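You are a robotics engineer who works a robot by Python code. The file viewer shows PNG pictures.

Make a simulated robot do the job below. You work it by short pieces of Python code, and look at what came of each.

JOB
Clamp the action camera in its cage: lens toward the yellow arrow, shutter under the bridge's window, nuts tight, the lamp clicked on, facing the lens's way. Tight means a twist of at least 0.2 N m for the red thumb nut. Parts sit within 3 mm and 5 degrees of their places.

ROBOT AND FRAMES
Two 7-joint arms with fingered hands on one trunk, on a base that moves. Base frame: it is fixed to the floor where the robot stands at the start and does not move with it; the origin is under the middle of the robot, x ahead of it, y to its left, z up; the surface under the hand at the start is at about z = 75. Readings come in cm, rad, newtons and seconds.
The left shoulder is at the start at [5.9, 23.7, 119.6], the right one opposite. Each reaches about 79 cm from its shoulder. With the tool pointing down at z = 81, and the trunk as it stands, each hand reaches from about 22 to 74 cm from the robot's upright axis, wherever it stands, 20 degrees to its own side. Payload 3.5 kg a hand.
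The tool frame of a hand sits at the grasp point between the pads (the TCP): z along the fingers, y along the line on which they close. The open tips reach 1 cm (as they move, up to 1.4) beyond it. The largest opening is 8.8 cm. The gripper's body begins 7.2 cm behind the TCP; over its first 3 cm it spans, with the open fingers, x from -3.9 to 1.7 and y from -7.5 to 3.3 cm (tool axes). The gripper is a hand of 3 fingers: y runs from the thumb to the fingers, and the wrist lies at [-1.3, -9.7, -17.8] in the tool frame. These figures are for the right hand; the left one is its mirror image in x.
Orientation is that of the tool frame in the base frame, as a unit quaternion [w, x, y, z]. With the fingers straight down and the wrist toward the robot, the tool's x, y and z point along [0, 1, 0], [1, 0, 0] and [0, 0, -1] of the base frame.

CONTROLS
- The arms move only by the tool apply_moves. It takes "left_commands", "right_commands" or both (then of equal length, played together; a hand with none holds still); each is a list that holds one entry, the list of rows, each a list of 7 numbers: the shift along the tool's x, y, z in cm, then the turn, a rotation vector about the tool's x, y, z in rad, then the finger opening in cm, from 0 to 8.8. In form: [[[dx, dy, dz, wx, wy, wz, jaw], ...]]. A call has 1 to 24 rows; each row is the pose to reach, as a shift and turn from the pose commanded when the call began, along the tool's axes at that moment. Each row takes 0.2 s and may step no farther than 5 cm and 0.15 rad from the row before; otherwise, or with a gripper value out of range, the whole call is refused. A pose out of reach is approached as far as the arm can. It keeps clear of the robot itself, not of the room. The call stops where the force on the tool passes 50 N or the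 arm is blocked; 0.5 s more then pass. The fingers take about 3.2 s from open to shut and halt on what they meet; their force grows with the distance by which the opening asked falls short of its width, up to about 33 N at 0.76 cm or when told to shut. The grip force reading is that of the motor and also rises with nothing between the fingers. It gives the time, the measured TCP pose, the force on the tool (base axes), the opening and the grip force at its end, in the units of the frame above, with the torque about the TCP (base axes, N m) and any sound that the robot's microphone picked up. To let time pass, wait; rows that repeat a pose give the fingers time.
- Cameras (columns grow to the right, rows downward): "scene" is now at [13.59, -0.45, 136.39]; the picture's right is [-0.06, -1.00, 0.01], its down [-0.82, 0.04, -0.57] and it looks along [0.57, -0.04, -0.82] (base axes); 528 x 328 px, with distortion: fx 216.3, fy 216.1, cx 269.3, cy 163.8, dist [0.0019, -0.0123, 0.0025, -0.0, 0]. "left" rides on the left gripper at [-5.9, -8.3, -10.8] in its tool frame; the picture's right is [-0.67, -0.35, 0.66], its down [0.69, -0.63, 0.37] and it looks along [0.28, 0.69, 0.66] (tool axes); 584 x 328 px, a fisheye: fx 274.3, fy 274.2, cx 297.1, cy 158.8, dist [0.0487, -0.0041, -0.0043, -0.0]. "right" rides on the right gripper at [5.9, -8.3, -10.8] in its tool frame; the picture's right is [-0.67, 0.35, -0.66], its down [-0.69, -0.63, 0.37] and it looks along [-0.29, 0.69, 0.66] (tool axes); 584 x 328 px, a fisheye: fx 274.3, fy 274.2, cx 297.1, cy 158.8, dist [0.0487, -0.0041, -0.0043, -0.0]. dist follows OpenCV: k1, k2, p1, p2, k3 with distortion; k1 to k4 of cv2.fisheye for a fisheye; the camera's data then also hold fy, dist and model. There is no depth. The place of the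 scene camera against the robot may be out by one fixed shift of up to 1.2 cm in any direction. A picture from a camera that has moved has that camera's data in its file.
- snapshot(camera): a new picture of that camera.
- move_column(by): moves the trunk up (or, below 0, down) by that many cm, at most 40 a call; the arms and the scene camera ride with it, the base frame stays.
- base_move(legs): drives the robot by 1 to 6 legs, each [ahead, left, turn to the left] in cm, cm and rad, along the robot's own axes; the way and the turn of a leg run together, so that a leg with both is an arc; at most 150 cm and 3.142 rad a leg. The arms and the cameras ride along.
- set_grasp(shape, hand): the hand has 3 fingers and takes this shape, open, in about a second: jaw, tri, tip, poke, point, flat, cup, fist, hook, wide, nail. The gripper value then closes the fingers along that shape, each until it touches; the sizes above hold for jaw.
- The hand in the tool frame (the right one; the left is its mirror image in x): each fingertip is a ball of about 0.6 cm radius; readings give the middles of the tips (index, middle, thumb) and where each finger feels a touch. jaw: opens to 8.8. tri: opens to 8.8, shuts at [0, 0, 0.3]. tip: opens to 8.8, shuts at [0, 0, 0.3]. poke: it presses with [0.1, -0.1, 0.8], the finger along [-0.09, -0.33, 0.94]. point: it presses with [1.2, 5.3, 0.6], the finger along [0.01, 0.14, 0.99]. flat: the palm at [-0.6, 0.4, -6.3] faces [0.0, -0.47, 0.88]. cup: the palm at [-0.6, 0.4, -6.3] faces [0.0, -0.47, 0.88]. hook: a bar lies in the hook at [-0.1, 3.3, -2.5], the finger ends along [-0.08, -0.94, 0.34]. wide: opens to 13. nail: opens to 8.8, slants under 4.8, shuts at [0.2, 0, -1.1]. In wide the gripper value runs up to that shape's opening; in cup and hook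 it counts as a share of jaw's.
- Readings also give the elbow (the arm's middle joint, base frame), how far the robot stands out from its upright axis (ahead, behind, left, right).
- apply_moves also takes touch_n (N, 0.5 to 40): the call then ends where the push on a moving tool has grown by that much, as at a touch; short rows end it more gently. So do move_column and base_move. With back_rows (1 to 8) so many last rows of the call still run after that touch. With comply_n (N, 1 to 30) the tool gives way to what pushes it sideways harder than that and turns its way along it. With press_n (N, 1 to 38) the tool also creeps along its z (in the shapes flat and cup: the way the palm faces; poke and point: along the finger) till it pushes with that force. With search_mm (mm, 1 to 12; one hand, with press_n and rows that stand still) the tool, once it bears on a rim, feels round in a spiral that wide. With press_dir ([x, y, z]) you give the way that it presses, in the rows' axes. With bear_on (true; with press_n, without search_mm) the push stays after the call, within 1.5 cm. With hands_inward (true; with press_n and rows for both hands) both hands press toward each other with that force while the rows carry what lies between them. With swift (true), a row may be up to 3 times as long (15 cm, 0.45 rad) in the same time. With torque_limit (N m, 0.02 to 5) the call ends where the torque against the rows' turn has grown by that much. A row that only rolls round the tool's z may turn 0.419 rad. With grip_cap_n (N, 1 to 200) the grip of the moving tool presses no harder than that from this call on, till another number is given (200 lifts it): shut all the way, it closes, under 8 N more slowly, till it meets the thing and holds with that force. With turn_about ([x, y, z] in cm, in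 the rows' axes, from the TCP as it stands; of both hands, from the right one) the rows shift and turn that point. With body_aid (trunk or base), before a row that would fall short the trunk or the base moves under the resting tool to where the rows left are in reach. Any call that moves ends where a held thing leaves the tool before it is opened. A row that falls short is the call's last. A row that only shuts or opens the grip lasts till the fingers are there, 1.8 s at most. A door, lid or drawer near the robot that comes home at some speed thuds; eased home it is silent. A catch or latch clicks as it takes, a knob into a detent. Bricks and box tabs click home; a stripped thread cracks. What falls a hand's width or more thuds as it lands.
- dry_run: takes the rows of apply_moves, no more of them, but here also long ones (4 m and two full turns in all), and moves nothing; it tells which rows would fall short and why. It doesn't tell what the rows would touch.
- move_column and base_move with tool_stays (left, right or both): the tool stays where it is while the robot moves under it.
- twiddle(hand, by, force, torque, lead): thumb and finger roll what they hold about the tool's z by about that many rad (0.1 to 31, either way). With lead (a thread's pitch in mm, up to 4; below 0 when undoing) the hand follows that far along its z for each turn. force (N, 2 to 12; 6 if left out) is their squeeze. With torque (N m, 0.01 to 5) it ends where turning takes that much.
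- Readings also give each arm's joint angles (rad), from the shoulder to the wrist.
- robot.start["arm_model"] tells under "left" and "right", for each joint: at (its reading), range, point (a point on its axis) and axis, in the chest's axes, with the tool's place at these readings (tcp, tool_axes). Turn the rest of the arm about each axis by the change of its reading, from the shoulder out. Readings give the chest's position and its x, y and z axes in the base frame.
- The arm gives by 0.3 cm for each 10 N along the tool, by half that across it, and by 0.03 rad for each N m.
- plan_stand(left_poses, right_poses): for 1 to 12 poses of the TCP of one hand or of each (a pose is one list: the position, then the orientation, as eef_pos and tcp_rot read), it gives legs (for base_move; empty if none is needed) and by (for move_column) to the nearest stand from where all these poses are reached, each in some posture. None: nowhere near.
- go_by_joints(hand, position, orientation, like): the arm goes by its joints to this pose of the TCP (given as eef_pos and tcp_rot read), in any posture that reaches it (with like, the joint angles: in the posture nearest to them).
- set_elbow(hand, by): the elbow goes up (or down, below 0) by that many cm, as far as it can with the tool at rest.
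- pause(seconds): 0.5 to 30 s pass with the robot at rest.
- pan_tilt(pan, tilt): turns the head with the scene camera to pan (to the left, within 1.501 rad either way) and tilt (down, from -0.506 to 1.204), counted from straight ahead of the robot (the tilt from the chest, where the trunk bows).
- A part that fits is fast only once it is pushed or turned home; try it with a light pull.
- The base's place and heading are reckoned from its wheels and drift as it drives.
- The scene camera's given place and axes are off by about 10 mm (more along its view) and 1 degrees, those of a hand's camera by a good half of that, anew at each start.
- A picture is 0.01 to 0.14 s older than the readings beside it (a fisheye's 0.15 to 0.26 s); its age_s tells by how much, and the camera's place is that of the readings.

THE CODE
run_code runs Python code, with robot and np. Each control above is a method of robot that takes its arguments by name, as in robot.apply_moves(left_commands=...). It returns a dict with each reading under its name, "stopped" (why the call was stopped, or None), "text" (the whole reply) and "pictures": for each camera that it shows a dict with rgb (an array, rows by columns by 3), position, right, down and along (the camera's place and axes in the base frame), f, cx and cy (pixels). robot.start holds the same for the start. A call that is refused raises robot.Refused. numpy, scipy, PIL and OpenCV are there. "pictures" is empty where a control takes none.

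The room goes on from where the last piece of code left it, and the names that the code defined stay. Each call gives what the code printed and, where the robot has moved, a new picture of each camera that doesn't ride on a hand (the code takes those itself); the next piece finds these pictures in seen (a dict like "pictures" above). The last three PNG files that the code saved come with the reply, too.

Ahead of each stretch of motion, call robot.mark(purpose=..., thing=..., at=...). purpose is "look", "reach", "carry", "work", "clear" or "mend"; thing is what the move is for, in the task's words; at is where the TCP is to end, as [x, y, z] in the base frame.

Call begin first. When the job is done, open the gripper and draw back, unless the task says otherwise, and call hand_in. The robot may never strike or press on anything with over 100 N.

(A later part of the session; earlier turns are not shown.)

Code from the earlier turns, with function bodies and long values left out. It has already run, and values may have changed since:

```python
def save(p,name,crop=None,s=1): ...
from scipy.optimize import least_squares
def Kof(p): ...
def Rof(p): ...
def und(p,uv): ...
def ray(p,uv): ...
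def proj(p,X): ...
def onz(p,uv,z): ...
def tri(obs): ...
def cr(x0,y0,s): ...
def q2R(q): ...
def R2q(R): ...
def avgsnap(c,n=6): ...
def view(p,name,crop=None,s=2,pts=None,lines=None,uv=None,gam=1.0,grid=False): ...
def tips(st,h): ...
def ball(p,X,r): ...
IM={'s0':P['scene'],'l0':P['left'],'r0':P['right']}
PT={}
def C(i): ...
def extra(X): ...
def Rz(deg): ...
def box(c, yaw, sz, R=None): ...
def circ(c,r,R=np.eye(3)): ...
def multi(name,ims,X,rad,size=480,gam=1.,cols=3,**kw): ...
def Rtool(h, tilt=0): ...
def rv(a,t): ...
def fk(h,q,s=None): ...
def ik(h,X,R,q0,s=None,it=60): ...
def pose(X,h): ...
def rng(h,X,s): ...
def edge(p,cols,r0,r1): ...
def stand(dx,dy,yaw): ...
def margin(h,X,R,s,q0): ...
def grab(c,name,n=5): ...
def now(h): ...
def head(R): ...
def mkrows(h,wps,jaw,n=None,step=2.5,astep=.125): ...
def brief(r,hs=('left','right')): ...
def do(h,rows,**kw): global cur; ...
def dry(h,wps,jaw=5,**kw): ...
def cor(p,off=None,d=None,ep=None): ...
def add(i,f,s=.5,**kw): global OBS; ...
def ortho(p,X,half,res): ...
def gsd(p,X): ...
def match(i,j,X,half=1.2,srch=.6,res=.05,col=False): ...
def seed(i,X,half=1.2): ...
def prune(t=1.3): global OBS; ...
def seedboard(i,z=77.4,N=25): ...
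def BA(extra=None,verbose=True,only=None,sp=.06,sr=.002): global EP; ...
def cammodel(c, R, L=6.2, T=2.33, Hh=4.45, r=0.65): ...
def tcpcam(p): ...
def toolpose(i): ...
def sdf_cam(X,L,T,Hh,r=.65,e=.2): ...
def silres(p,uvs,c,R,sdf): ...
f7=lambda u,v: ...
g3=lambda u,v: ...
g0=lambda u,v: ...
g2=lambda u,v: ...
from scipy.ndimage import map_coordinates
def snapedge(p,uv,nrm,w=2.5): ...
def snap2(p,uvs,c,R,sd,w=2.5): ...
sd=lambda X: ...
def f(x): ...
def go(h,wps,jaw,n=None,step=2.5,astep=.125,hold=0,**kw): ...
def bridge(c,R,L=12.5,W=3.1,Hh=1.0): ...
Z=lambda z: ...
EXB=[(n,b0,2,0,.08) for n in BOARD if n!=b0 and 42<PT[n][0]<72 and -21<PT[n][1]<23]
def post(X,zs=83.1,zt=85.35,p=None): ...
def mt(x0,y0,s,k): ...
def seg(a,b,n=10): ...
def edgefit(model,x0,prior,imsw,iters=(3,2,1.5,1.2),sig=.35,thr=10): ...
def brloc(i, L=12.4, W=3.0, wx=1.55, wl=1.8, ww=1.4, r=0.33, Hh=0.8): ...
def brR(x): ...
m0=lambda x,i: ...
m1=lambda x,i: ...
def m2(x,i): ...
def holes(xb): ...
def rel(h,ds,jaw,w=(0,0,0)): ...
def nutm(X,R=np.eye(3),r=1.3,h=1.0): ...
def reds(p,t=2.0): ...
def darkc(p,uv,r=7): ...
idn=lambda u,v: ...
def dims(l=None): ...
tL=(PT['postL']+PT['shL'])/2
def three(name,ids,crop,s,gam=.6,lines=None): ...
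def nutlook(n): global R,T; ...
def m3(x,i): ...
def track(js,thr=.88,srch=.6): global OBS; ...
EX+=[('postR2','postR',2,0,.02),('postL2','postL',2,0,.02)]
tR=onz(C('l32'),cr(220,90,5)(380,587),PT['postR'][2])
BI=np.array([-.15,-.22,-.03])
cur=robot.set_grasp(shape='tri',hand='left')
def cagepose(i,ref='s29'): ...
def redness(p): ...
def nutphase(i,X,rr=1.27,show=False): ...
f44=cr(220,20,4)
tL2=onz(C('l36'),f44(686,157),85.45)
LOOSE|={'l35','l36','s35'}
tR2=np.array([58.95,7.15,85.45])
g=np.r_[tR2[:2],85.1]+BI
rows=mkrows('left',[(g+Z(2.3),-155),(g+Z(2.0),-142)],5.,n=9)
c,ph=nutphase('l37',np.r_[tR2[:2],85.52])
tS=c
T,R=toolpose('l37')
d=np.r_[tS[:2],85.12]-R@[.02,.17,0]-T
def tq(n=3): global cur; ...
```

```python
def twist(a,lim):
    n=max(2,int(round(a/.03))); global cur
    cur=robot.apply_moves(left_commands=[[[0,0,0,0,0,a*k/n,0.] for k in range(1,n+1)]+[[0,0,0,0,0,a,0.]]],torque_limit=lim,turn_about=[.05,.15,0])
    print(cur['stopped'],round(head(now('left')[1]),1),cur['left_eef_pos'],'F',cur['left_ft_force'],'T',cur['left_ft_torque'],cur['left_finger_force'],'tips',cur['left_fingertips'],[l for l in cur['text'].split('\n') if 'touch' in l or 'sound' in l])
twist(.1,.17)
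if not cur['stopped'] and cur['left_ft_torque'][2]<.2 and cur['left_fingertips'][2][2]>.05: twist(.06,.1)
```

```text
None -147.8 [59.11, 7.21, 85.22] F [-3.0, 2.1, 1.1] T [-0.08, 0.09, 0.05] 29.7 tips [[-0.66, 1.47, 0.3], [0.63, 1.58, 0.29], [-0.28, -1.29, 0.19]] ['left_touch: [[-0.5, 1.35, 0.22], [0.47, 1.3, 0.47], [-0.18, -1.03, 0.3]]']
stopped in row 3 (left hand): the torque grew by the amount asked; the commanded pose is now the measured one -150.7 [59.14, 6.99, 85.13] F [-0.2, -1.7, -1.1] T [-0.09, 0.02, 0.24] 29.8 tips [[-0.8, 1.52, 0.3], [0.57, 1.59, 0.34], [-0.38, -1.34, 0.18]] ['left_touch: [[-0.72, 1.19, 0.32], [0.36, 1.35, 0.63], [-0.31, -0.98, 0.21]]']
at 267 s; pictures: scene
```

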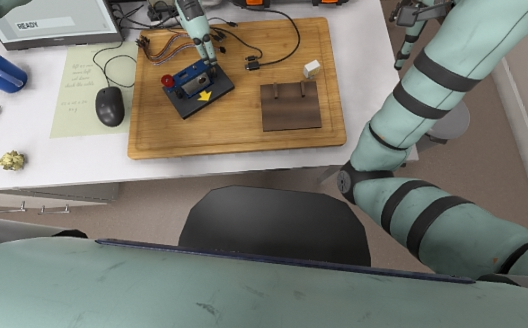

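```python
def tq(n=4):
    global cur
    v=[]
    for k in range(n):
        cur=robot.pause(seconds=.5); v.append(cur['left_ft_torque'][2]); print('F',cur['left_ft_force'],'mean',cur.get('left_mean force'),'T',cur['left_ft_torque'],cur['left_fingertips'])
    print('mean Tz',np.mean(v)); return np.mean(v)
tq(4)
grab('left','l39');grab('scene','s39'); track(['l39','s39']); BA(EX+EXB,False); cagepose('s39'); nutphase('l39',tS)
view(C('l39'),'l.png',(240,140,380,280),7,gam=.7)
```

```text
F [-0.3, -1.7, -0.1] mean [-0.09, -1.69, -0.3] T [-0.11, 0.02, 0.16] [[-0.74, 1.45, 0.2], [0.57, 1.59, 0.34], [-0.38, -1.34, 0.18]]
F [0.4, -2.4, 0.0] mean [-0.05, -2.68, -0.1] T [-0.07, 0.02, 0.22] [[-0.74, 1.45, 0.2], [0.57, 1.59, 0.34], [-0.38, -1.34, 0.18]]
F [0.4, -1.3, 0.2] mean [0.01, -1.86, -0.45] T [-0.07, 0.03, 0.28] [[-0.74, 1.45, 0.2], [0.57, 1.59, 0.34], [-0.38, -1.34, 0.18]]
F [1.4, -2.5, 0.4] mean [0.02, -2.12, 0.05] T [-0.1, -0.01, 0.31] [[-0.72, 1.44, 0.28], [0.57, 1.59, 0.34], [-0.29, -1.3, 0.14]]
mean Tz 0.2425
l39 5; s39 31; 
scene [ 0.09   0.229  1.81  -0.009  0.     0.001] +- [0.098 0.085 0.098 0.002 0.001 0.001]
left [ 0.026  0.134  0.021 -0.002  0.005  0.001] +- [0.057 0.037 0.058 0.001 0.001 0.001]
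right [ 0.533  0.158  0.4    0.011  0.007 -0.007] +- [0.078 0.075 0.089 0.002 0.002 0.002]
EP [ 0.028  0.038 -0.001] chi2 805.6 n 3478 pts 132 it 9
cage: cc 0.989 dyaw 3.98 shift [ 0.51 -0.04]
l39 centre [59.05   7.204 85.52 ] r 1.246 phase 0.4 amp 0.0167 n 78
at 269 s; pictures: scene, l.png
```

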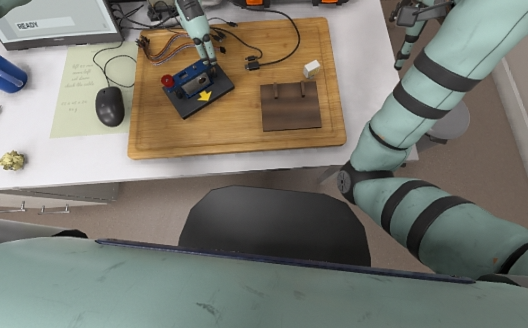

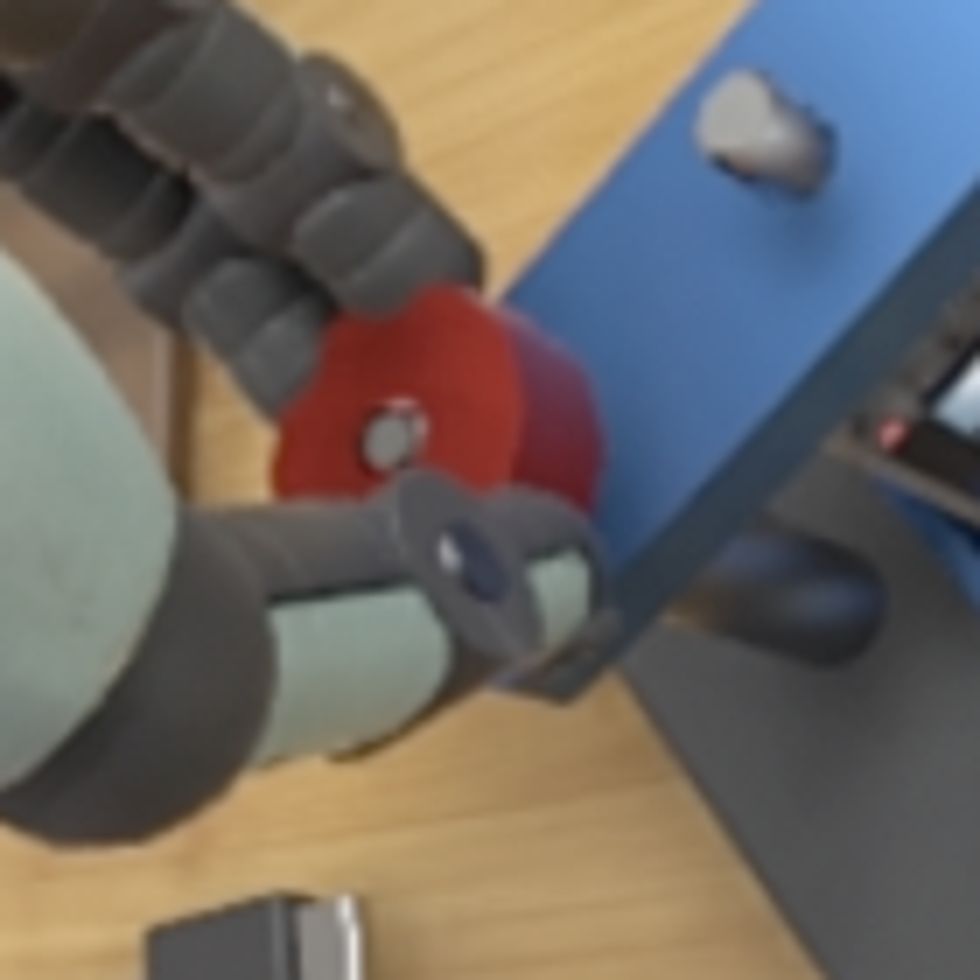

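```python
twist(.045,.3)
if cur['left_fingertips'][2][1]<-1: tq(3)
grab('left','l40');grab('scene','s40'); track(['l40','s40']); BA(EX+EXB,False); cagepose('s40'); nutphase('l40',tS)
p0,R0=now('left')
robot.mark(purpose='clear',thing='red thumb nut on the right stud',at=list(p0+Z(2.5)))
do('left',[[0,0,0,0,0,0,4.2]])
grab('left','l41');grab('scene','s41'); track(['l41','s41']); BA(EX+EXB,False); cagepose('s41'); cR,_=nutphase('l41',tS)
cL,_=nutphase('l37',onz(C('l37'),f44(929,309),85.5)); cL,_=nutphase('l41',cL)
view(C('l41'),'l.png',(220,20,540,300),4,gam=.7)
```

```text
None -153.1 [59.14, 6.99, 85.14] F [2.2, -1.7, 0.3] T [-0.17, 0.04, 0.37] 30.1 tips [[-1.02, 1.45, 0.21], [0.57, 1.59, 0.34], [-0.29, -1.3, 0.14]] ['left_touch: [[-0.99, 1.08, 0.34], [0.36, 1.38, 0.72], [-0.15, -1.07, 0.17]]']
F [1.6, -2.5, 0.3] mean [2.09, -1.59, -0.08] T [-0.1, 0.04, 0.44] [[-1.02, 1.45, 0.21], [0.57, 1.59, 0.34], [-0.29, -1.3, 0.14]]
F [1.5, -2.2, 0.3] mean [1.93, -1.99, -0.07] T [-0.16, 0.01, 0.4] [[-1.02, 1.45, 0.21], [0.57, 1.59, 0.34], [-0.29, -1.3, 0.14]]
F [2.0, -1.9, 0.4] mean [2.48, -2.35, 0.14] T [-0.13, 0.04, 0.39] [[-1.02, 1.45, 0.21], [0.57, 1.59, 0.34], [-0.29, -1.3, 0.14]]
mean Tz 0.41
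l40 6; s40 34; 
scene [ 0.104  0.226  1.806 -0.009 -0.     0.001] +- [0.097 0.084 0.098 0.001 0.001 0.001]
left [ 0.029  0.135  0.022 -0.002  0.005  0.001] +- [0.057 0.037 0.058 0.001 0.001 0.001]
right [ 0.531  0.159  0.404  0.011  0.007 -0.007] +- [0.078 0.075 0.089 0.002 0.002 0.002]
EP [ 0.025  0.036 -0.001] chi2 823.2 n 3554 pts 133 it 9
cage: cc 0.988 dyaw 3.97 shift [ 0.53 -0.02]
l40 centre [59.113  7.202 85.52 ] r 1.254 phase 25.2 amp 0.0099 n 82
time: 272.6
left_eef_pos: [59.1, 7.02, 85.08]
left_tcp_rot: [-0.001, 0.849, -0.528, 0.0]
left_ft_force: [0.0, -0.5, -0.4]
left_mean force: [0.67, -0.46, -0.09]
left_ft_torque: [0.02, 0.0, 0.01]
left_opening: 4.18
left_finger_force: 0.1
left_shape: tri
left_fingertips: [[-0.86, 2.7, 0.38], [0.69, 2.57, 0.27], [-0.08, -2.76, 0.13]]
left_joint angles: [1.377, 0.925, -1.309, 1.403, 2.712, -1.876, -1.293]
left_elbow: [47.54, 29.32, 109.46]
left joints allow a turn about the tool's z of: [2.793, -1.571]
chest position: [12.78, -6.61, 112.58]
left heading -153.76 z [ 0.001  0.002 -1.   ]
l41 4; s41 33; 
scene [ 0.108  0.224  1.807 -0.009 -0.     0.001] +- [0.097 0.084 0.098 0.001 0.001 0.001]
left [ 0.029  0.134  0.022 -0.002  0.005  0.001] +- [0.057 0.037 0.058 0.001 0.001 0.001]
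right [ 0.531  0.158  0.405  0.011  0.007 -0.007] +- [0.078 0.075 0.089 0.002 0.002 0.002]
EP [ 0.026  0.037 -0.001] chi2 833.3 n 3622 pts 133 it 9
cage: cc 0.987 dyaw 4.01 shift [ 0.53 -0.02]
l41 centre [59.077  7.222 85.52 ] r 1.257 phase 27.8 amp 0.013 n 140
l37 centre [53.272 15.241 85.5  ] r 1.286 phase 11.4 amp 0.0131 n 108
l41 centre [53.312 15.279 85.5  ] r 1.277 phase 10.6 amp 0.0113 n 110
at 273 s; pictures: scene, l.png
```

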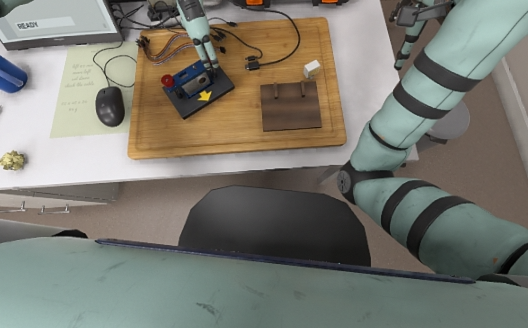

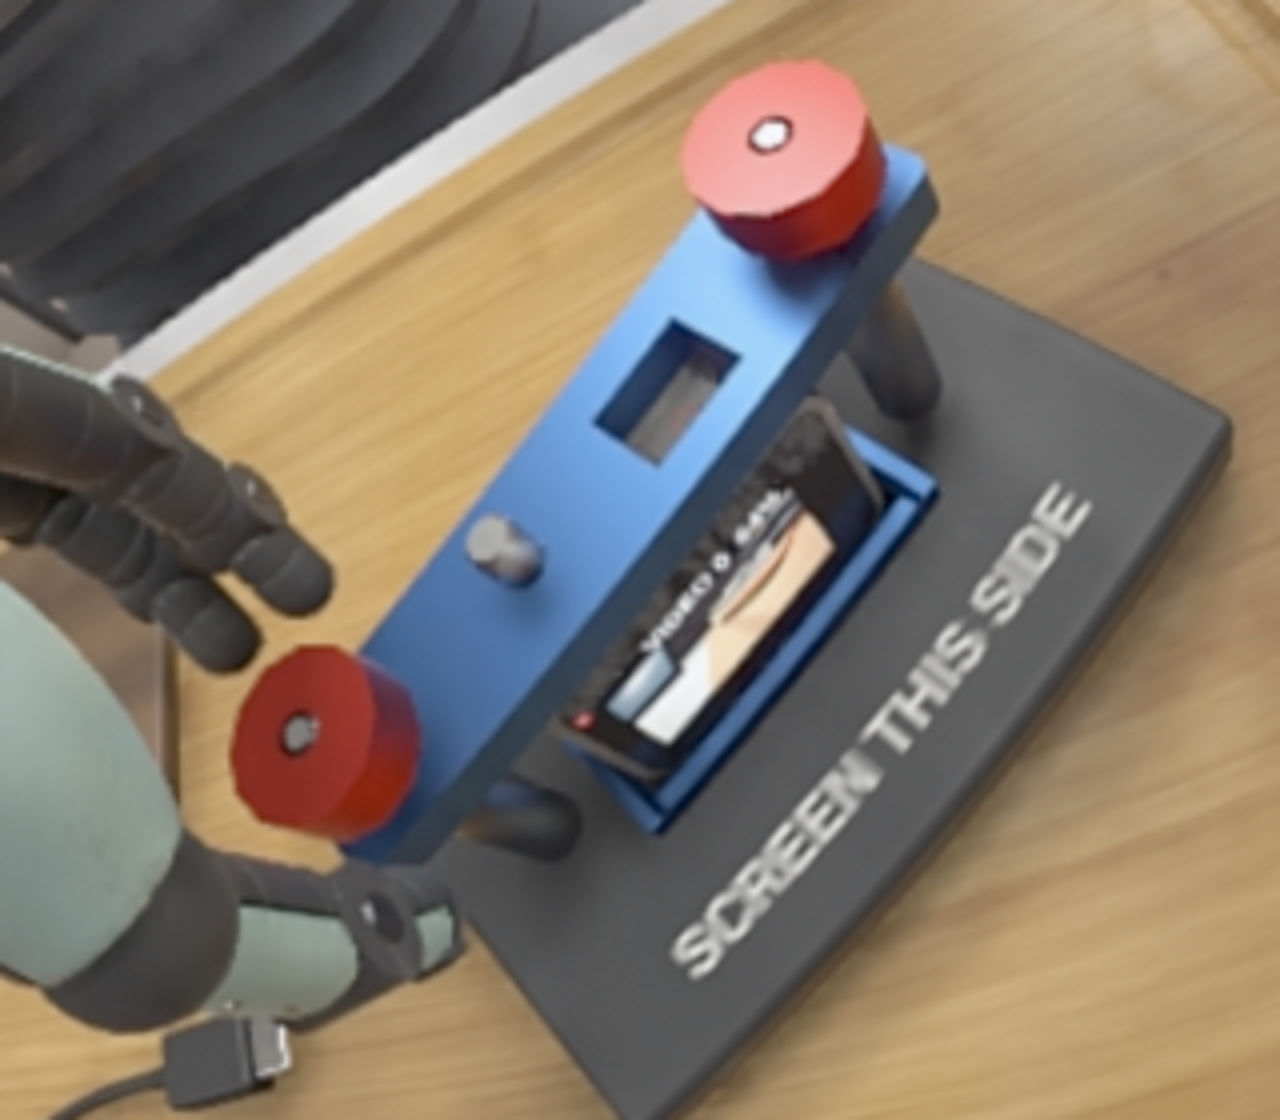

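```python
tS=np.array([53.29,15.26,85.52]); T,R=toolpose('l41'); p0,R0=now('left'); print(p0-T)
robot.mark(purpose='reach',thing='red thumb nut on the left stud',at=[tS[0],tS[1],85.15])
g=np.r_[tS[:2],85.17]+BI-Rtool(-140)@[.02,.15,0]
go('left',[(p0+Z(2.4),R0),((p0+g)/2+Z(2.9),-146),(g+Z(2.2),-140),(g+Z(.5),-140)],4.4,step=2.,hold=3)
grab('left','l42');grab('scene','s42'); track(['l42','s42']); BA(EX+EXB,False); cagepose('s42'); tS,_=nutphase('l42',tS)
T,R=toolpose('l42'); d=np.r_[tS[:2],85.16]-R@[.02,.15,0]-T; print(d)
assert np.linalg.norm(d[:2])<.5
robot.mark(purpose='work',thing='red thumb nut on the left stud',at=[tS[0],tS[1],85.15])
do('left',rel('left',[d*f_ for f_ in (.5,1,1)],3.6),touch_n=4)
do('left',[[0,0,0,0,0,0,0.]]*2,grip_cap_n=30)
```

```text
[-0.112 -0.175  0.024]
time: 274.9
left_eef_pos: [53.28, 15.03, 85.88]
left_tcp_rot: [0.002, 0.906, -0.423, 0.0]
left_ft_force: [0.7, 0.6, 0.6]
left_mean force: [0.36, -0.03, -0.3]
left_ft_torque: [0.06, -0.03, 0.01]
left_opening: 4.37
left_finger_force: 0.1
left_shape: tri
left_fingertips: [[-0.86, 2.7, 0.38], [0.7, 2.7, 0.36], [0.03, -2.9, 0.23]]
left_joint angles: [1.197, 1.299, -1.229, 1.768, 2.648, -1.651, -1.262]
left_elbow: [40.93, 38.83, 111.24]
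left joints allow a turn about the tool's z of: [2.967, -1.396]
chest position: [12.77, -6.58, 112.58]
left heading -140.05 z [-0.002 -0.004 -1.   ]
l42 5; s42 33; 
scene [ 0.112  0.229  1.81  -0.009 -0.     0.001] +- [0.096 0.084 0.098 0.001 0.001 0.001]
left [ 0.03   0.134  0.021 -0.002  0.005  0.001] +- [0.057 0.037 0.058 0.001 0.001 0.001]
right [ 0.532  0.159  0.407  0.011  0.007 -0.007] +- [0.078 0.075 0.089 0.002 0.002 0.002]
EP [ 0.024  0.038 -0.001] chi2 848.1 n 3694 pts 133 it 9
cage: cc 0.97 dyaw 3.9 shift [ 0.55 -0.05]
l42 centre [53.265 15.317 85.52 ] r 1.268 phase 12.3 amp 0.0131 n 132
[-0.     0.138 -0.558]
time: 276.0
left_eef_pos: [53.2, 15.2, 85.16]
left_tcp_rot: [0.002, 0.906, -0.423, 0.0]
left_ft_force: [-0.8, -0.1, 0.2]
left_ft_torque: [0.01, -0.01, -0.01]
left_opening: 3.45
left_finger_force: 0.0
left_shape: tri
left_fingertips: [[-0.69, 2.41, 0.23], [0.73, 2.4, 0.24], [-0.04, -2.53, 0.23]]
left_joint angles: [1.185, 1.295, -1.229, 1.759, 2.639, -1.648, -1.274]
left_elbow: [40.32, 39.19, 111.17]
left joints allow a turn about the tool's z of: [2.967, -1.396]
chest position: [12.78, -6.59, 112.58]
left heading -140.05 z [-0.002 -0.004 -1.   ]
time: 277.8
left_eef_pos: [53.3, 15.11, 85.14]
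left_tcp_rot: [0.003, 0.907, -0.421, 0.001]
left_ft_force: [0.3, -6.3, -0.1]
left_mean force: [-0.66, -1.61, 0.04]
left_ft_torque: [-0.07, -0.06, 0.16]
left_opening: 1.46
left_finger_force: 30.2
left_shape: tri
left_fingertips: [[-1.1, 1.29, 0.23], [0.44, 1.56, 0.28], [-0.27, -1.49, 0.21]]
left_touch: [[-1.03, 0.99, 0.22], [0.15, 1.23, 0.59], [-0.13, -1.18, 0.2]]
left_joint angles: [1.183, 1.295, -1.227, 1.759, 2.637, -1.641, -1.274]
left_elbow: [40.32, 39.19, 111.17]
left joints allow a turn about the tool's z of: [2.967, -1.396]
chest position: [12.82, -6.65, 112.67]
left heading -139.8 z [-0.001 -0.006 -1.   ]
at 278 s; pictures: scene
```

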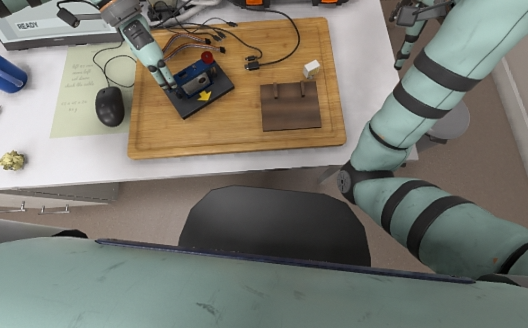

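```python
def twist(a,lim=.3):
    global cur
    n=max(2,int(round(a/.03))); F=now('left')[1].T@np.array(cur['left_ft_force']); s_=np.clip(F[:2]*.013,-.08,.08)
    cur=robot.apply_moves(left_commands=[[[s_[0]*min(1,k/2),s_[1]*min(1,k/2),0,0,0,a*min(k,n)/n,0.] for k in range(1,n+2)]],torque_limit=lim,turn_about=[0,.1,0])
    print(cur['stopped'],round(head(now('left')[1]),1),cur['left_eef_pos'],'F',cur['left_ft_force'],'T',cur['left_ft_torque'],cur['left_finger_force'],'tips',cur['left_fingertips'],[l for l in cur['text'].split('\n') if not l.startswith(('left','right','time','trunk','robot','stands','chest','head'))])
twist(.05)
for k in range(3):
    tp=cur['left_fingertips']
    if cur['stopped'] or cur['left_ft_torque'][2]>=.25 or tp[2][2]<.03 or tp[2][1]>-1 or tp[0][0]<-1.35: break
    twist(.045)
tq(3)
grab('left','l43');grab('scene','s43'); track(['l43','s43']); BA(EX+EXB,False); cagepose('s43'); nutphase('l43',tS)
view(C('l43'),'l.png',(240,140,380,280),7,gam=.7)
```

```text
None -142.3 [53.31, 15.13, 85.15] F [0.2, -2.5, -0.4] T [-0.08, -0.08, 0.21] 29.2 tips [[-1.28, 1.09, 0.23], [0.53, 1.53, 0.31], [-0.27, -1.49, 0.21]] []
None -145.0 [53.34, 15.13, 85.16] F [-1.0, -2.2, 0.1] T [-0.11, 0.02, 0.17] 30.1 tips [[-1.28, 1.09, 0.23], [0.44, 1.54, 0.37], [-0.44, -1.43, 0.24]] []
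None -147.4 [53.19, 15.19, 85.14] F [-2.3, 0.4, -0.7] T [0.01, 0.01, 0.03] 27.4 tips [[-0.44, 1.43, 0.34], [0.55, 1.41, 0.3], [-0.55, -1.38, 0.26]] []
None -150.6 [53.2, 15.28, 85.05] F [-3.3, 5.1, 0.6] T [0.01, 0.0, 0.08] 30.2 tips [[-0.7, 1.28, 0.31], [1.18, 1.15, 0.22], [-0.37, -1.49, 0.14]] []
F [-2.3, 7.4, 0.6] mean [-3.94, 8.2, 0.16] T [0.02, -0.02, 0.14] [[-1.0, 0.99, 0.26], [1.04, 1.3, 0.28], [-0.36, -1.42, 0.16]]
F [-3.4, 9.7, 0.9] mean [-3.54, 9.12, 0.26] T [-0.01, -0.04, 0.0] [[-0.83, 0.85, 0.14], [1.33, 1.31, 0.32], [-0.19, -1.24, 0.18]]
F [-2.1, 8.3, 1.4] mean [-2.65, 7.68, 0.52] T [-0.07, -0.03, 0.19] [[-1.01, 0.97, 0.24], [0.89, 1.42, 0.33], [-0.3, -1.29, 0.18]]
mean Tz 0.11
l43 2; s43 31; 
scene [ 0.109  0.235  1.804 -0.009 -0.     0.001] +- [0.096 0.083 0.097 0.001 0.001 0.001]
left [ 0.03   0.136  0.02  -0.002  0.005  0.001] +- [0.057 0.037 0.058 0.001 0.001 0.001]
right [ 0.534  0.163  0.405  0.011  0.007 -0.007] +- [0.078 0.075 0.089 0.002 0.002 0.002]
EP [ 0.02   0.039 -0.001] chi2 857.9 n 3760 pts 133 it 9
cage: cc 0.979 dyaw 3.83 shift [ 0.56 -0.07]
l43 centre [53.467 15.418 85.52 ] r 1.349 phase 9.6 amp 0.0027 n 57
at 283 s; pictures: scene, l.png
```

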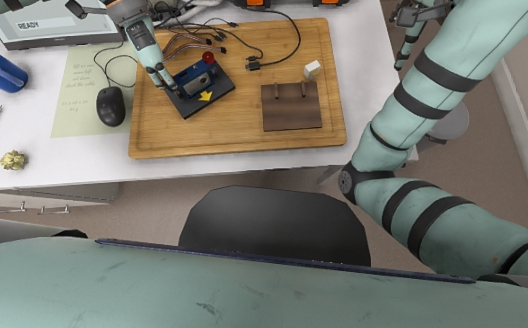

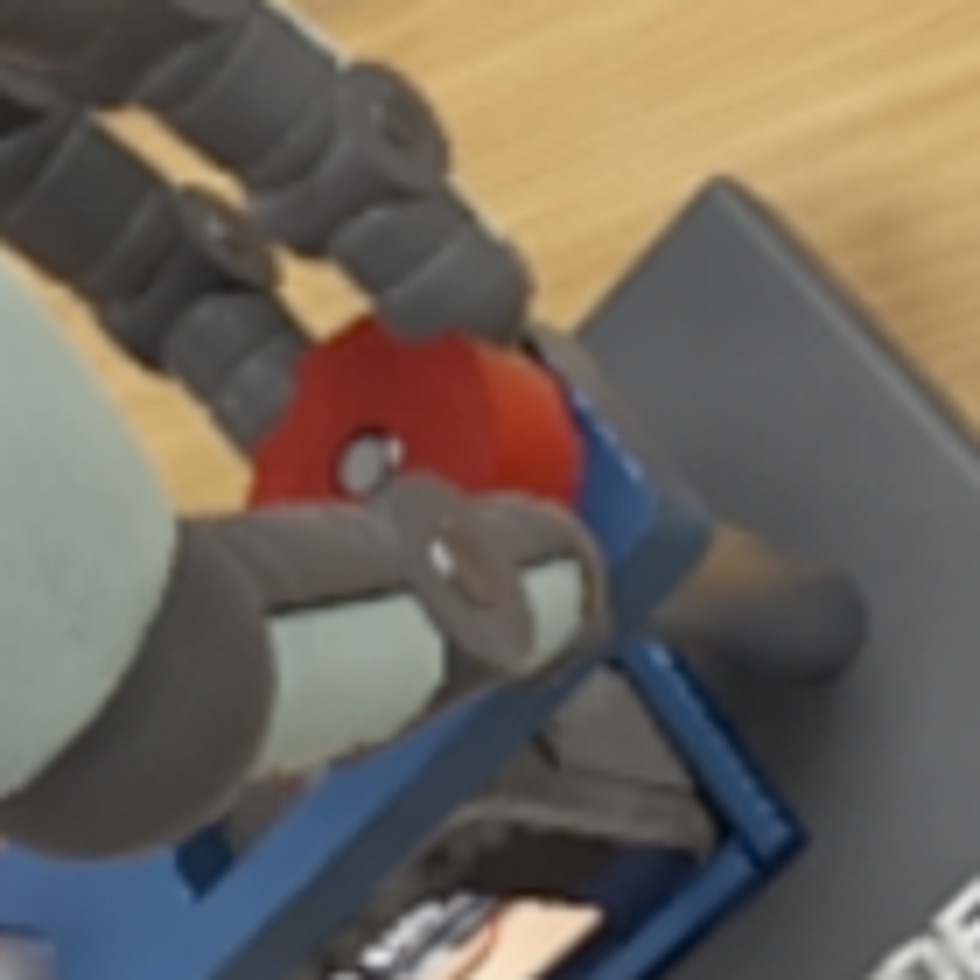

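```python
cur=robot.pause(seconds=.5); print(cur['left_ft_force'],cur['left_ft_torque'],cur['left_fingertips'])
for k in range(3):
    tp=cur['left_fingertips']
    if tp[2][2]<.03 or tp[2][1]>-1 or tp[0][0]<-1.35: break
    twist(.06)
    if cur['stopped'] or cur['left_ft_torque'][2]>=.26: break
if cur['left_fingertips'][2][1]<-1:
    tq(2)
    do('left',[[0,0,0,0,0,0,4.0]])
grab('left','l44');grab('scene','s44'); track(['l44','s44']); BA(EX+EXB,False); cagepose('s44'); nutphase('l44',tS)
view(C('l44'),'l.png',(240,140,380,280),7,gam=.7)
```

```text
[-2.8, 7.5, 0.3] [-0.02, 0.0, 0.2] [[-1.01, 0.97, 0.24], [0.89, 1.42, 0.33], [-0.3, -1.29, 0.18]]
None -153.3 [53.22, 15.5, 85.04] F [-3.3, 9.9, 0.6] T [0.0, 0.01, 0.23] 29.8 tips [[-0.83, 0.98, 0.22], [0.86, 1.51, 0.19], [0.04, -1.3, 0.22]] []
None -156.7 [53.25, 15.54, 85.04] F [-2.0, 7.1, 0.8] T [-0.04, 0.04, 0.25] 30.1 tips [[-0.8, 0.87, 0.2], [0.89, 1.61, 0.32], [0.04, -1.3, 0.22]] []
None -160.1 [53.23, 15.52, 85.18] F [-1.2, 6.9, -0.4] T [-0.03, 0.06, 0.31] 30.6 tips [[-0.82, 1.08, 0.17], [0.89, 1.61, 0.32], [0.04, -1.3, 0.22]] []
F [-0.9, 4.8, 0.8] mean [-1.3, 6.54, -0.11] T [-0.03, 0.02, 0.28] [[-0.82, 1.08, 0.17], [0.73, 1.57, 0.42], [0.04, -1.3, 0.22]]
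F [-0.3, 9.2, 0.2] mean [-1.9, 8.36, -0.78] T [0.01, 0.1, 0.18] [[-0.57, -0.16, -0.34], [0.3, 1.65, 0.39], [0.63, -1.12, 0.02]]
mean Tz 0.23
time: 288.7
left_eef_pos: [53.18, 15.51, 85.12]
left_tcp_rot: [0.004, 0.818, -0.575, -0.002]
left_ft_force: [1.2, -0.3, 0.6]
left_mean force: [-0.52, 2.0, 0.52]
left_ft_torque: [0.03, 0.01, 0.01]
left_opening: 4.08
left_finger_force: 0.1
left_shape: tri
left_fingertips: [[-0.7, 2.61, 0.28], [0.7, 2.71, 0.26], [-0.04, -2.59, 0.21]]
left_joint angles: [1.26, 1.21, -1.292, 1.702, 2.7, -1.892, -1.407]
left_elbow: [42.57, 36.67, 111.07]
left joints allow a turn about the tool's z of: [2.618, -1.745]
chest position: [12.74, -6.53, 112.64]
left heading -160.21 z [-0.008 -0.004 -1.   ]
l44 3; s44 29; 
scene [ 0.11   0.232  1.807 -0.009 -0.     0.001] +- [0.095 0.083 0.097 0.001 0.001 0.001]
left [ 0.03   0.134  0.021 -0.002  0.005  0.001] +- [0.057 0.037 0.058 0.001 0.001 0.001]
right [ 0.535  0.161  0.408  0.011  0.007 -0.007] +- [0.078 0.075 0.089 0.002 0.002 0.002]
EP [ 0.021  0.038 -0.001] chi2 865.6 n 3820 pts 133 it 9
cage: cc 0.985 dyaw 5.31 shift [ 0.61 -0.61]
l44 centre [53.232 15.205 85.52 ] r 1.443 phase 0.6 amp 0.0197 n 39
at 289 s; pictures: scene, l.png
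```

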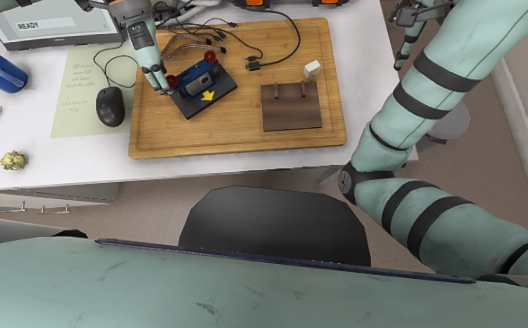

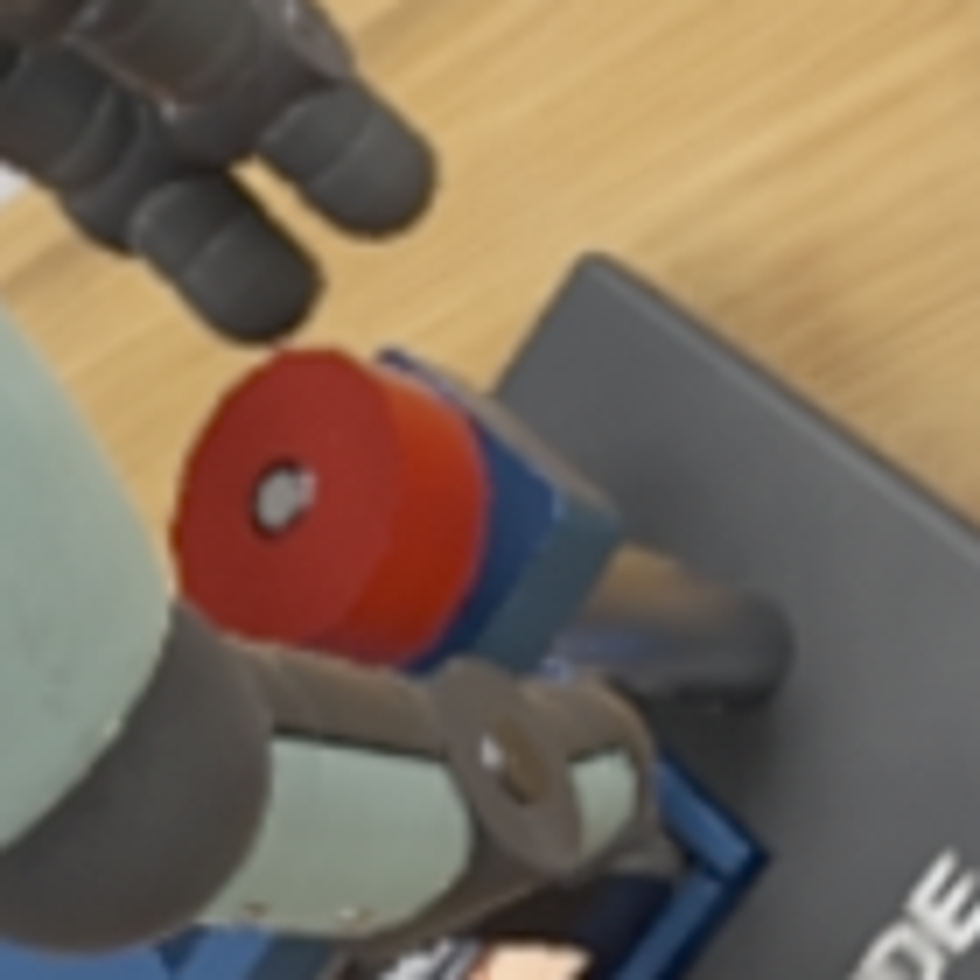

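```python
cL,_=nutphase('l44',onz(C('l44'),cr(240,140,7)(283,497),85.52))
cRs=onz(C('s44'),np.array(max([r_ for r_ in reds(IM['s44']) if 195<r_[0][0]<225 and r_[0][1]>30],key=lambda a:a[1])[0]),85.1); print(cRs)
def lampm(c,yaw,R=None,sz=(1.8,3.0,2.4),hs=1.2,rs=.75):
    R=Rz(yaw) if R is None else R
    return box(c,0,sz,R)+[circ(c-R[:,2]*(sz[2]+hs),rs,R)]
lc=np.array([58.7,-17.05,80.7])
multi('a.png',['l11','r18','l3','l4','l5','l27'],lc-Z(1.5),3.2,gam=1.,lines=lampm(lc,-148))
```

```text
l44 centre [53.185 14.781 85.52 ] r 1.234 phase 26.4 amp 0.0123 n 124
[59.286  6.632 85.1  ]
l11 (333, 80) 5.1064
r18 (80, 104) 7.7419
l3 (535, 100) 9.6
l4 (293, 27) 9.2308
l5 (250, -8) 8.2759
l27 (154, 239) 8.2759
at 289 s; pictures: a.png
```

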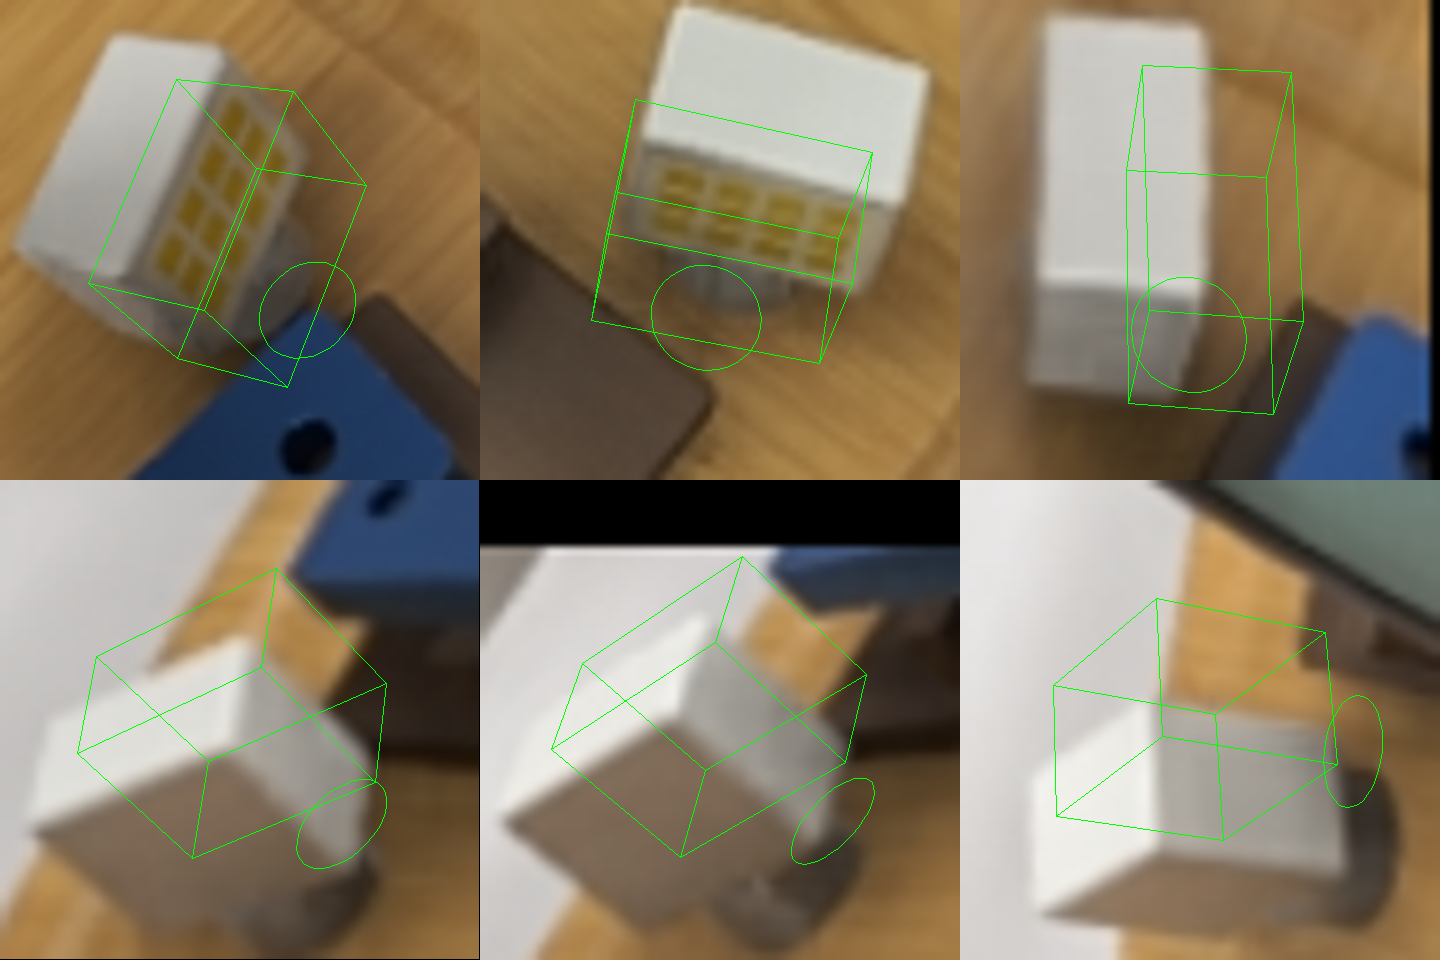

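```python
LO={'l11':(mt(333,80,5.1064,0),dict(BR=(113,33),FR=(222,44),FL=(122,281),BL=(12,248))),
'r18':(mt(80,104,7.7419,1),dict(BL=(680,3),BR=(930,70),FR=(903,203),FL=(643,139))),
'l3':(mt(535,100,9.6,2),dict(BR=(1045,17),FR=(1203,25),FL=(1203,292),BL=(1038,281))),
'l4':(mt(293,27,9.2308,3),dict(FL=(250,634),BL=(232,748),BR=(30,832),FR=(50,718))),
'l5':(mt(250,-8,8.2759,4),dict(FL=(707,607),BL=(675,718),BR=(503,822),BLb=(820,846))),
'l27':(mt(154,239,8.2759,5),dict(FL=(1150,700),BL=(1158,847),BR=(1035,913),FR=(1030,778),BLb=(1347,876)))}
def f(x):
    R=Rz(x[3]); o=[]
    for i,(fn,dd) in LO.items():
        for k,uv in dd.items():
            v=np.array([x[4]/2*(1 if k[0]=='F' else -1),x[5]/2*(1 if k[1]=='R' else -1),-x[6] if len(k)>2 else 0]); o+=list(proj(C(i),x[:3]+R@v)[0]-fn(*uv))
    return o
s=least_squares(f,[59.9,-17,80.7,-150,1.9,3.1,2.5],loss='soft_l1'); xl=s.x; print(xl,np.std(s.fun))
multi('a.png',['l11','r18','s44','l4','l5','l27'],xl[:3]-Z(1.8),3.2,gam=.9,lines=lampm(xl[:3],xl[3],sz=xl[4:7],hs=xl[2]-xl[6]-77.05,rs=.9))
p0,R0=now('left')
dry('left',[(p0+Z(3),R0),(np.r_[57,0,88.5],-155),(xl[:3]+Z(3),xl[3]),(xl[:3]-Z(.7),xl[3])])
```

```text
[  59.918  -16.684   80.831 -150.027    1.893    3.311    2.638] 0.4224759194745213
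l11 (323, 76) 5.3333
r18 (86, 95) 8.0
s44 (298, 58) 20.0
l4 (289, 35) 8.8889
l5 (247, 1) 8.2759
l27 (155, 251) 8.2759
every row is in reach
left fingertips at the last pose, as now bent (base frame): [[57.0, -17.6, 79.8], [57.6, -18.8, 79.8], [61.9, -15.6, 79.9]]
at 289 s; pictures: scene, a.png
```

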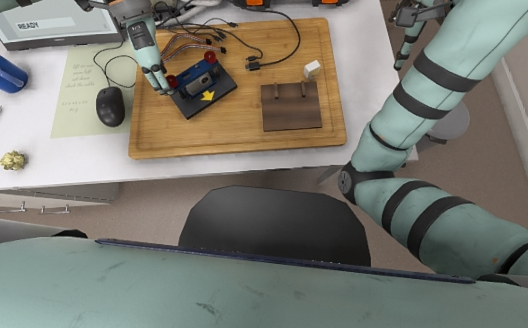

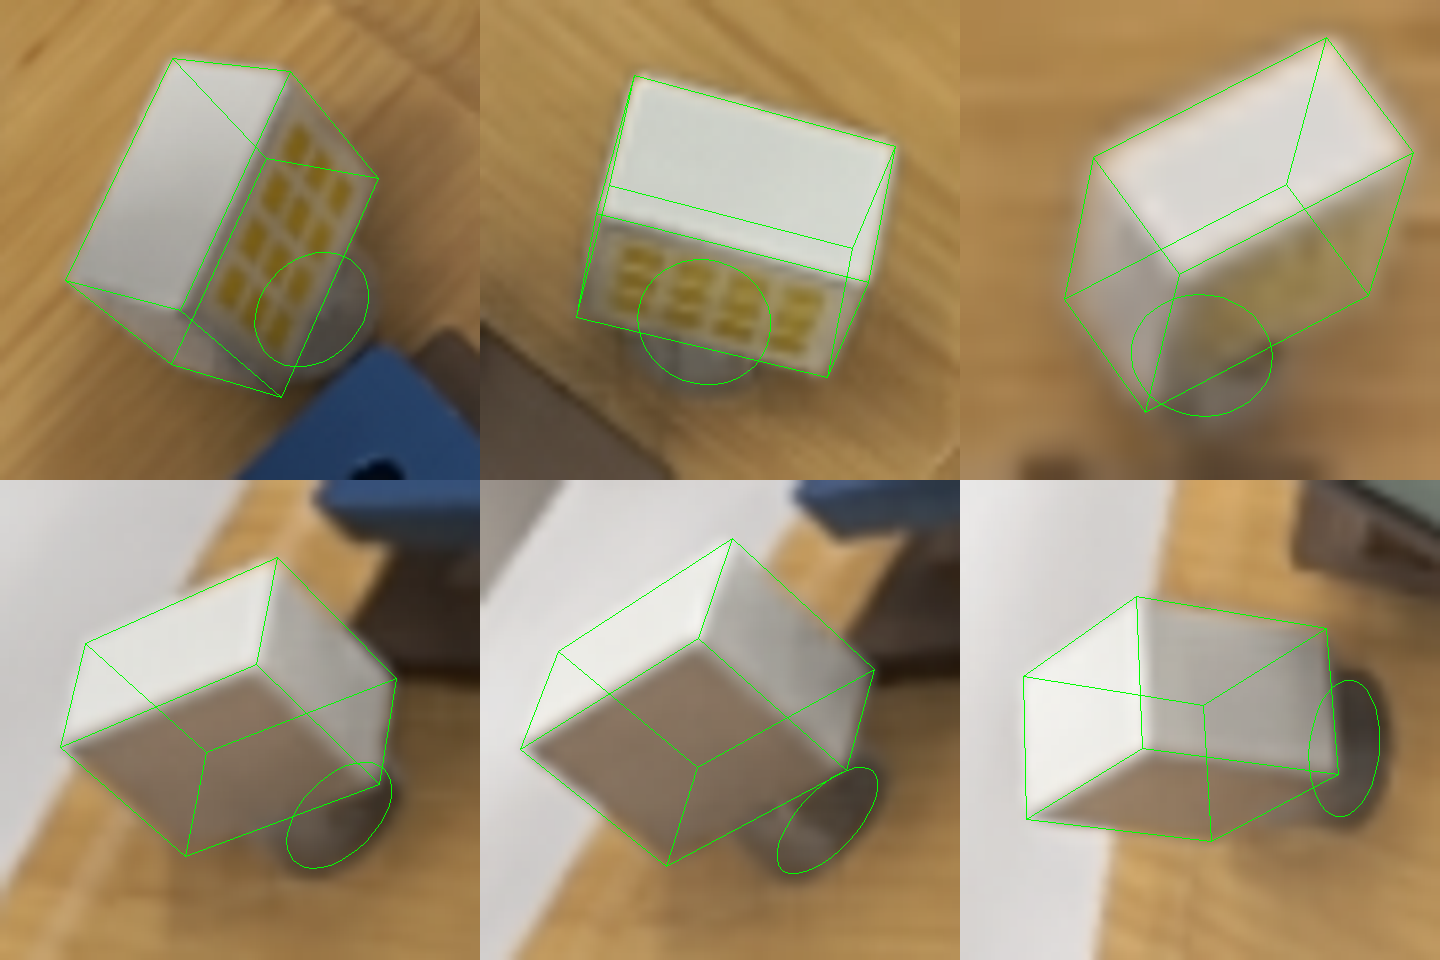

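```python
robot.mark(purpose='reach',thing='lamp',at=list(xl[:3]-Z(.9)))
go('left',[(p0+Z(2.8),R0),(np.r_[55.5,4,88.6],-157),(np.r_[58.5,-9,86.5],-153),(xl[:3]+BI+Z(2.2),xl[3])],4.4,hold=3)
grab('left','l45');grab('scene','s45');grab('right','r45'); track(['l45','s45','r45']); BA(EX+EXB,False); prune(1.); BA(EX+EXB,False); cagepose('s45')
LM=lambda x:lampm(x[:3],x[3],sz=xl[4:7],hs=1.22,rs=1.)
view(C('l45'),'l.png',None,2.5,lines=LM(xl),gam=.9)
view(C('s45'),'s.png',(130,25,260,130),9,gam=.7)
```

```text
time: 293.6
left_eef_pos: [59.45, -17.06, 82.85]
left_tcp_rot: [-0.006, 0.863, -0.505, 0.001]
left_ft_force: [0.0, -0.8, 0.8]
left_mean force: [-0.06, -0.05, -0.12]
left_ft_torque: [0.0, 0.02, -0.02]
left_opening: 4.32
left_finger_force: 0.1
left_shape: tri
left_fingertips: [[-0.69, 2.83, 0.25], [0.66, 2.8, 0.28], [0.03, -2.78, 0.24]]
left_joint angles: [1.484, 0.154, -1.141, 0.695, 2.496, -1.899, -1.152]
left_elbow: [48.4, 7.24, 105.55]
left joints allow a turn about the tool's z of: [0.175, -3.142]
chest position: [12.81, -6.7, 112.62]
left heading -150.67 z [ 0.008  0.009 -1.   ]
l45 10; s45 24; r45 18; 
scene [ 0.094  0.239  1.819 -0.009 -0.     0.001] +- [0.092 0.081 0.096 0.001 0.001 0.001]
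left [ 0.009  0.141  0.011 -0.002  0.005  0.001] +- [0.057 0.037 0.058 0.001 0.001 0.001]
right [ 0.487  0.142  0.347  0.011  0.007 -0.007] +- [0.076 0.072 0.083 0.002 0.002 0.002]
EP [ 0.043  0.008 -0.001] chi2 953.9 n 3922 pts 133 it 9
pruned 44
scene [ 0.04   0.204  1.786 -0.009  0.001  0.001] +- [0.094 0.082 0.096 0.001 0.001 0.001]
left [ 0.013  0.132  0.014 -0.002  0.005  0.001] +- [0.057 0.037 0.058 0.001 0.001 0.001]
right [ 0.484  0.129  0.327  0.011  0.007 -0.007] +- [0.076 0.073 0.083 0.002 0.002 0.002]
EP [ 0.056  0.011 -0.   ] chi2 751.9 n 3834 pts 133 it 9
cage: cc 0.99 dyaw 4.97 shift [ 0.59 -0.6 ]
at 294 s; pictures: scene, l.png, s.png
```

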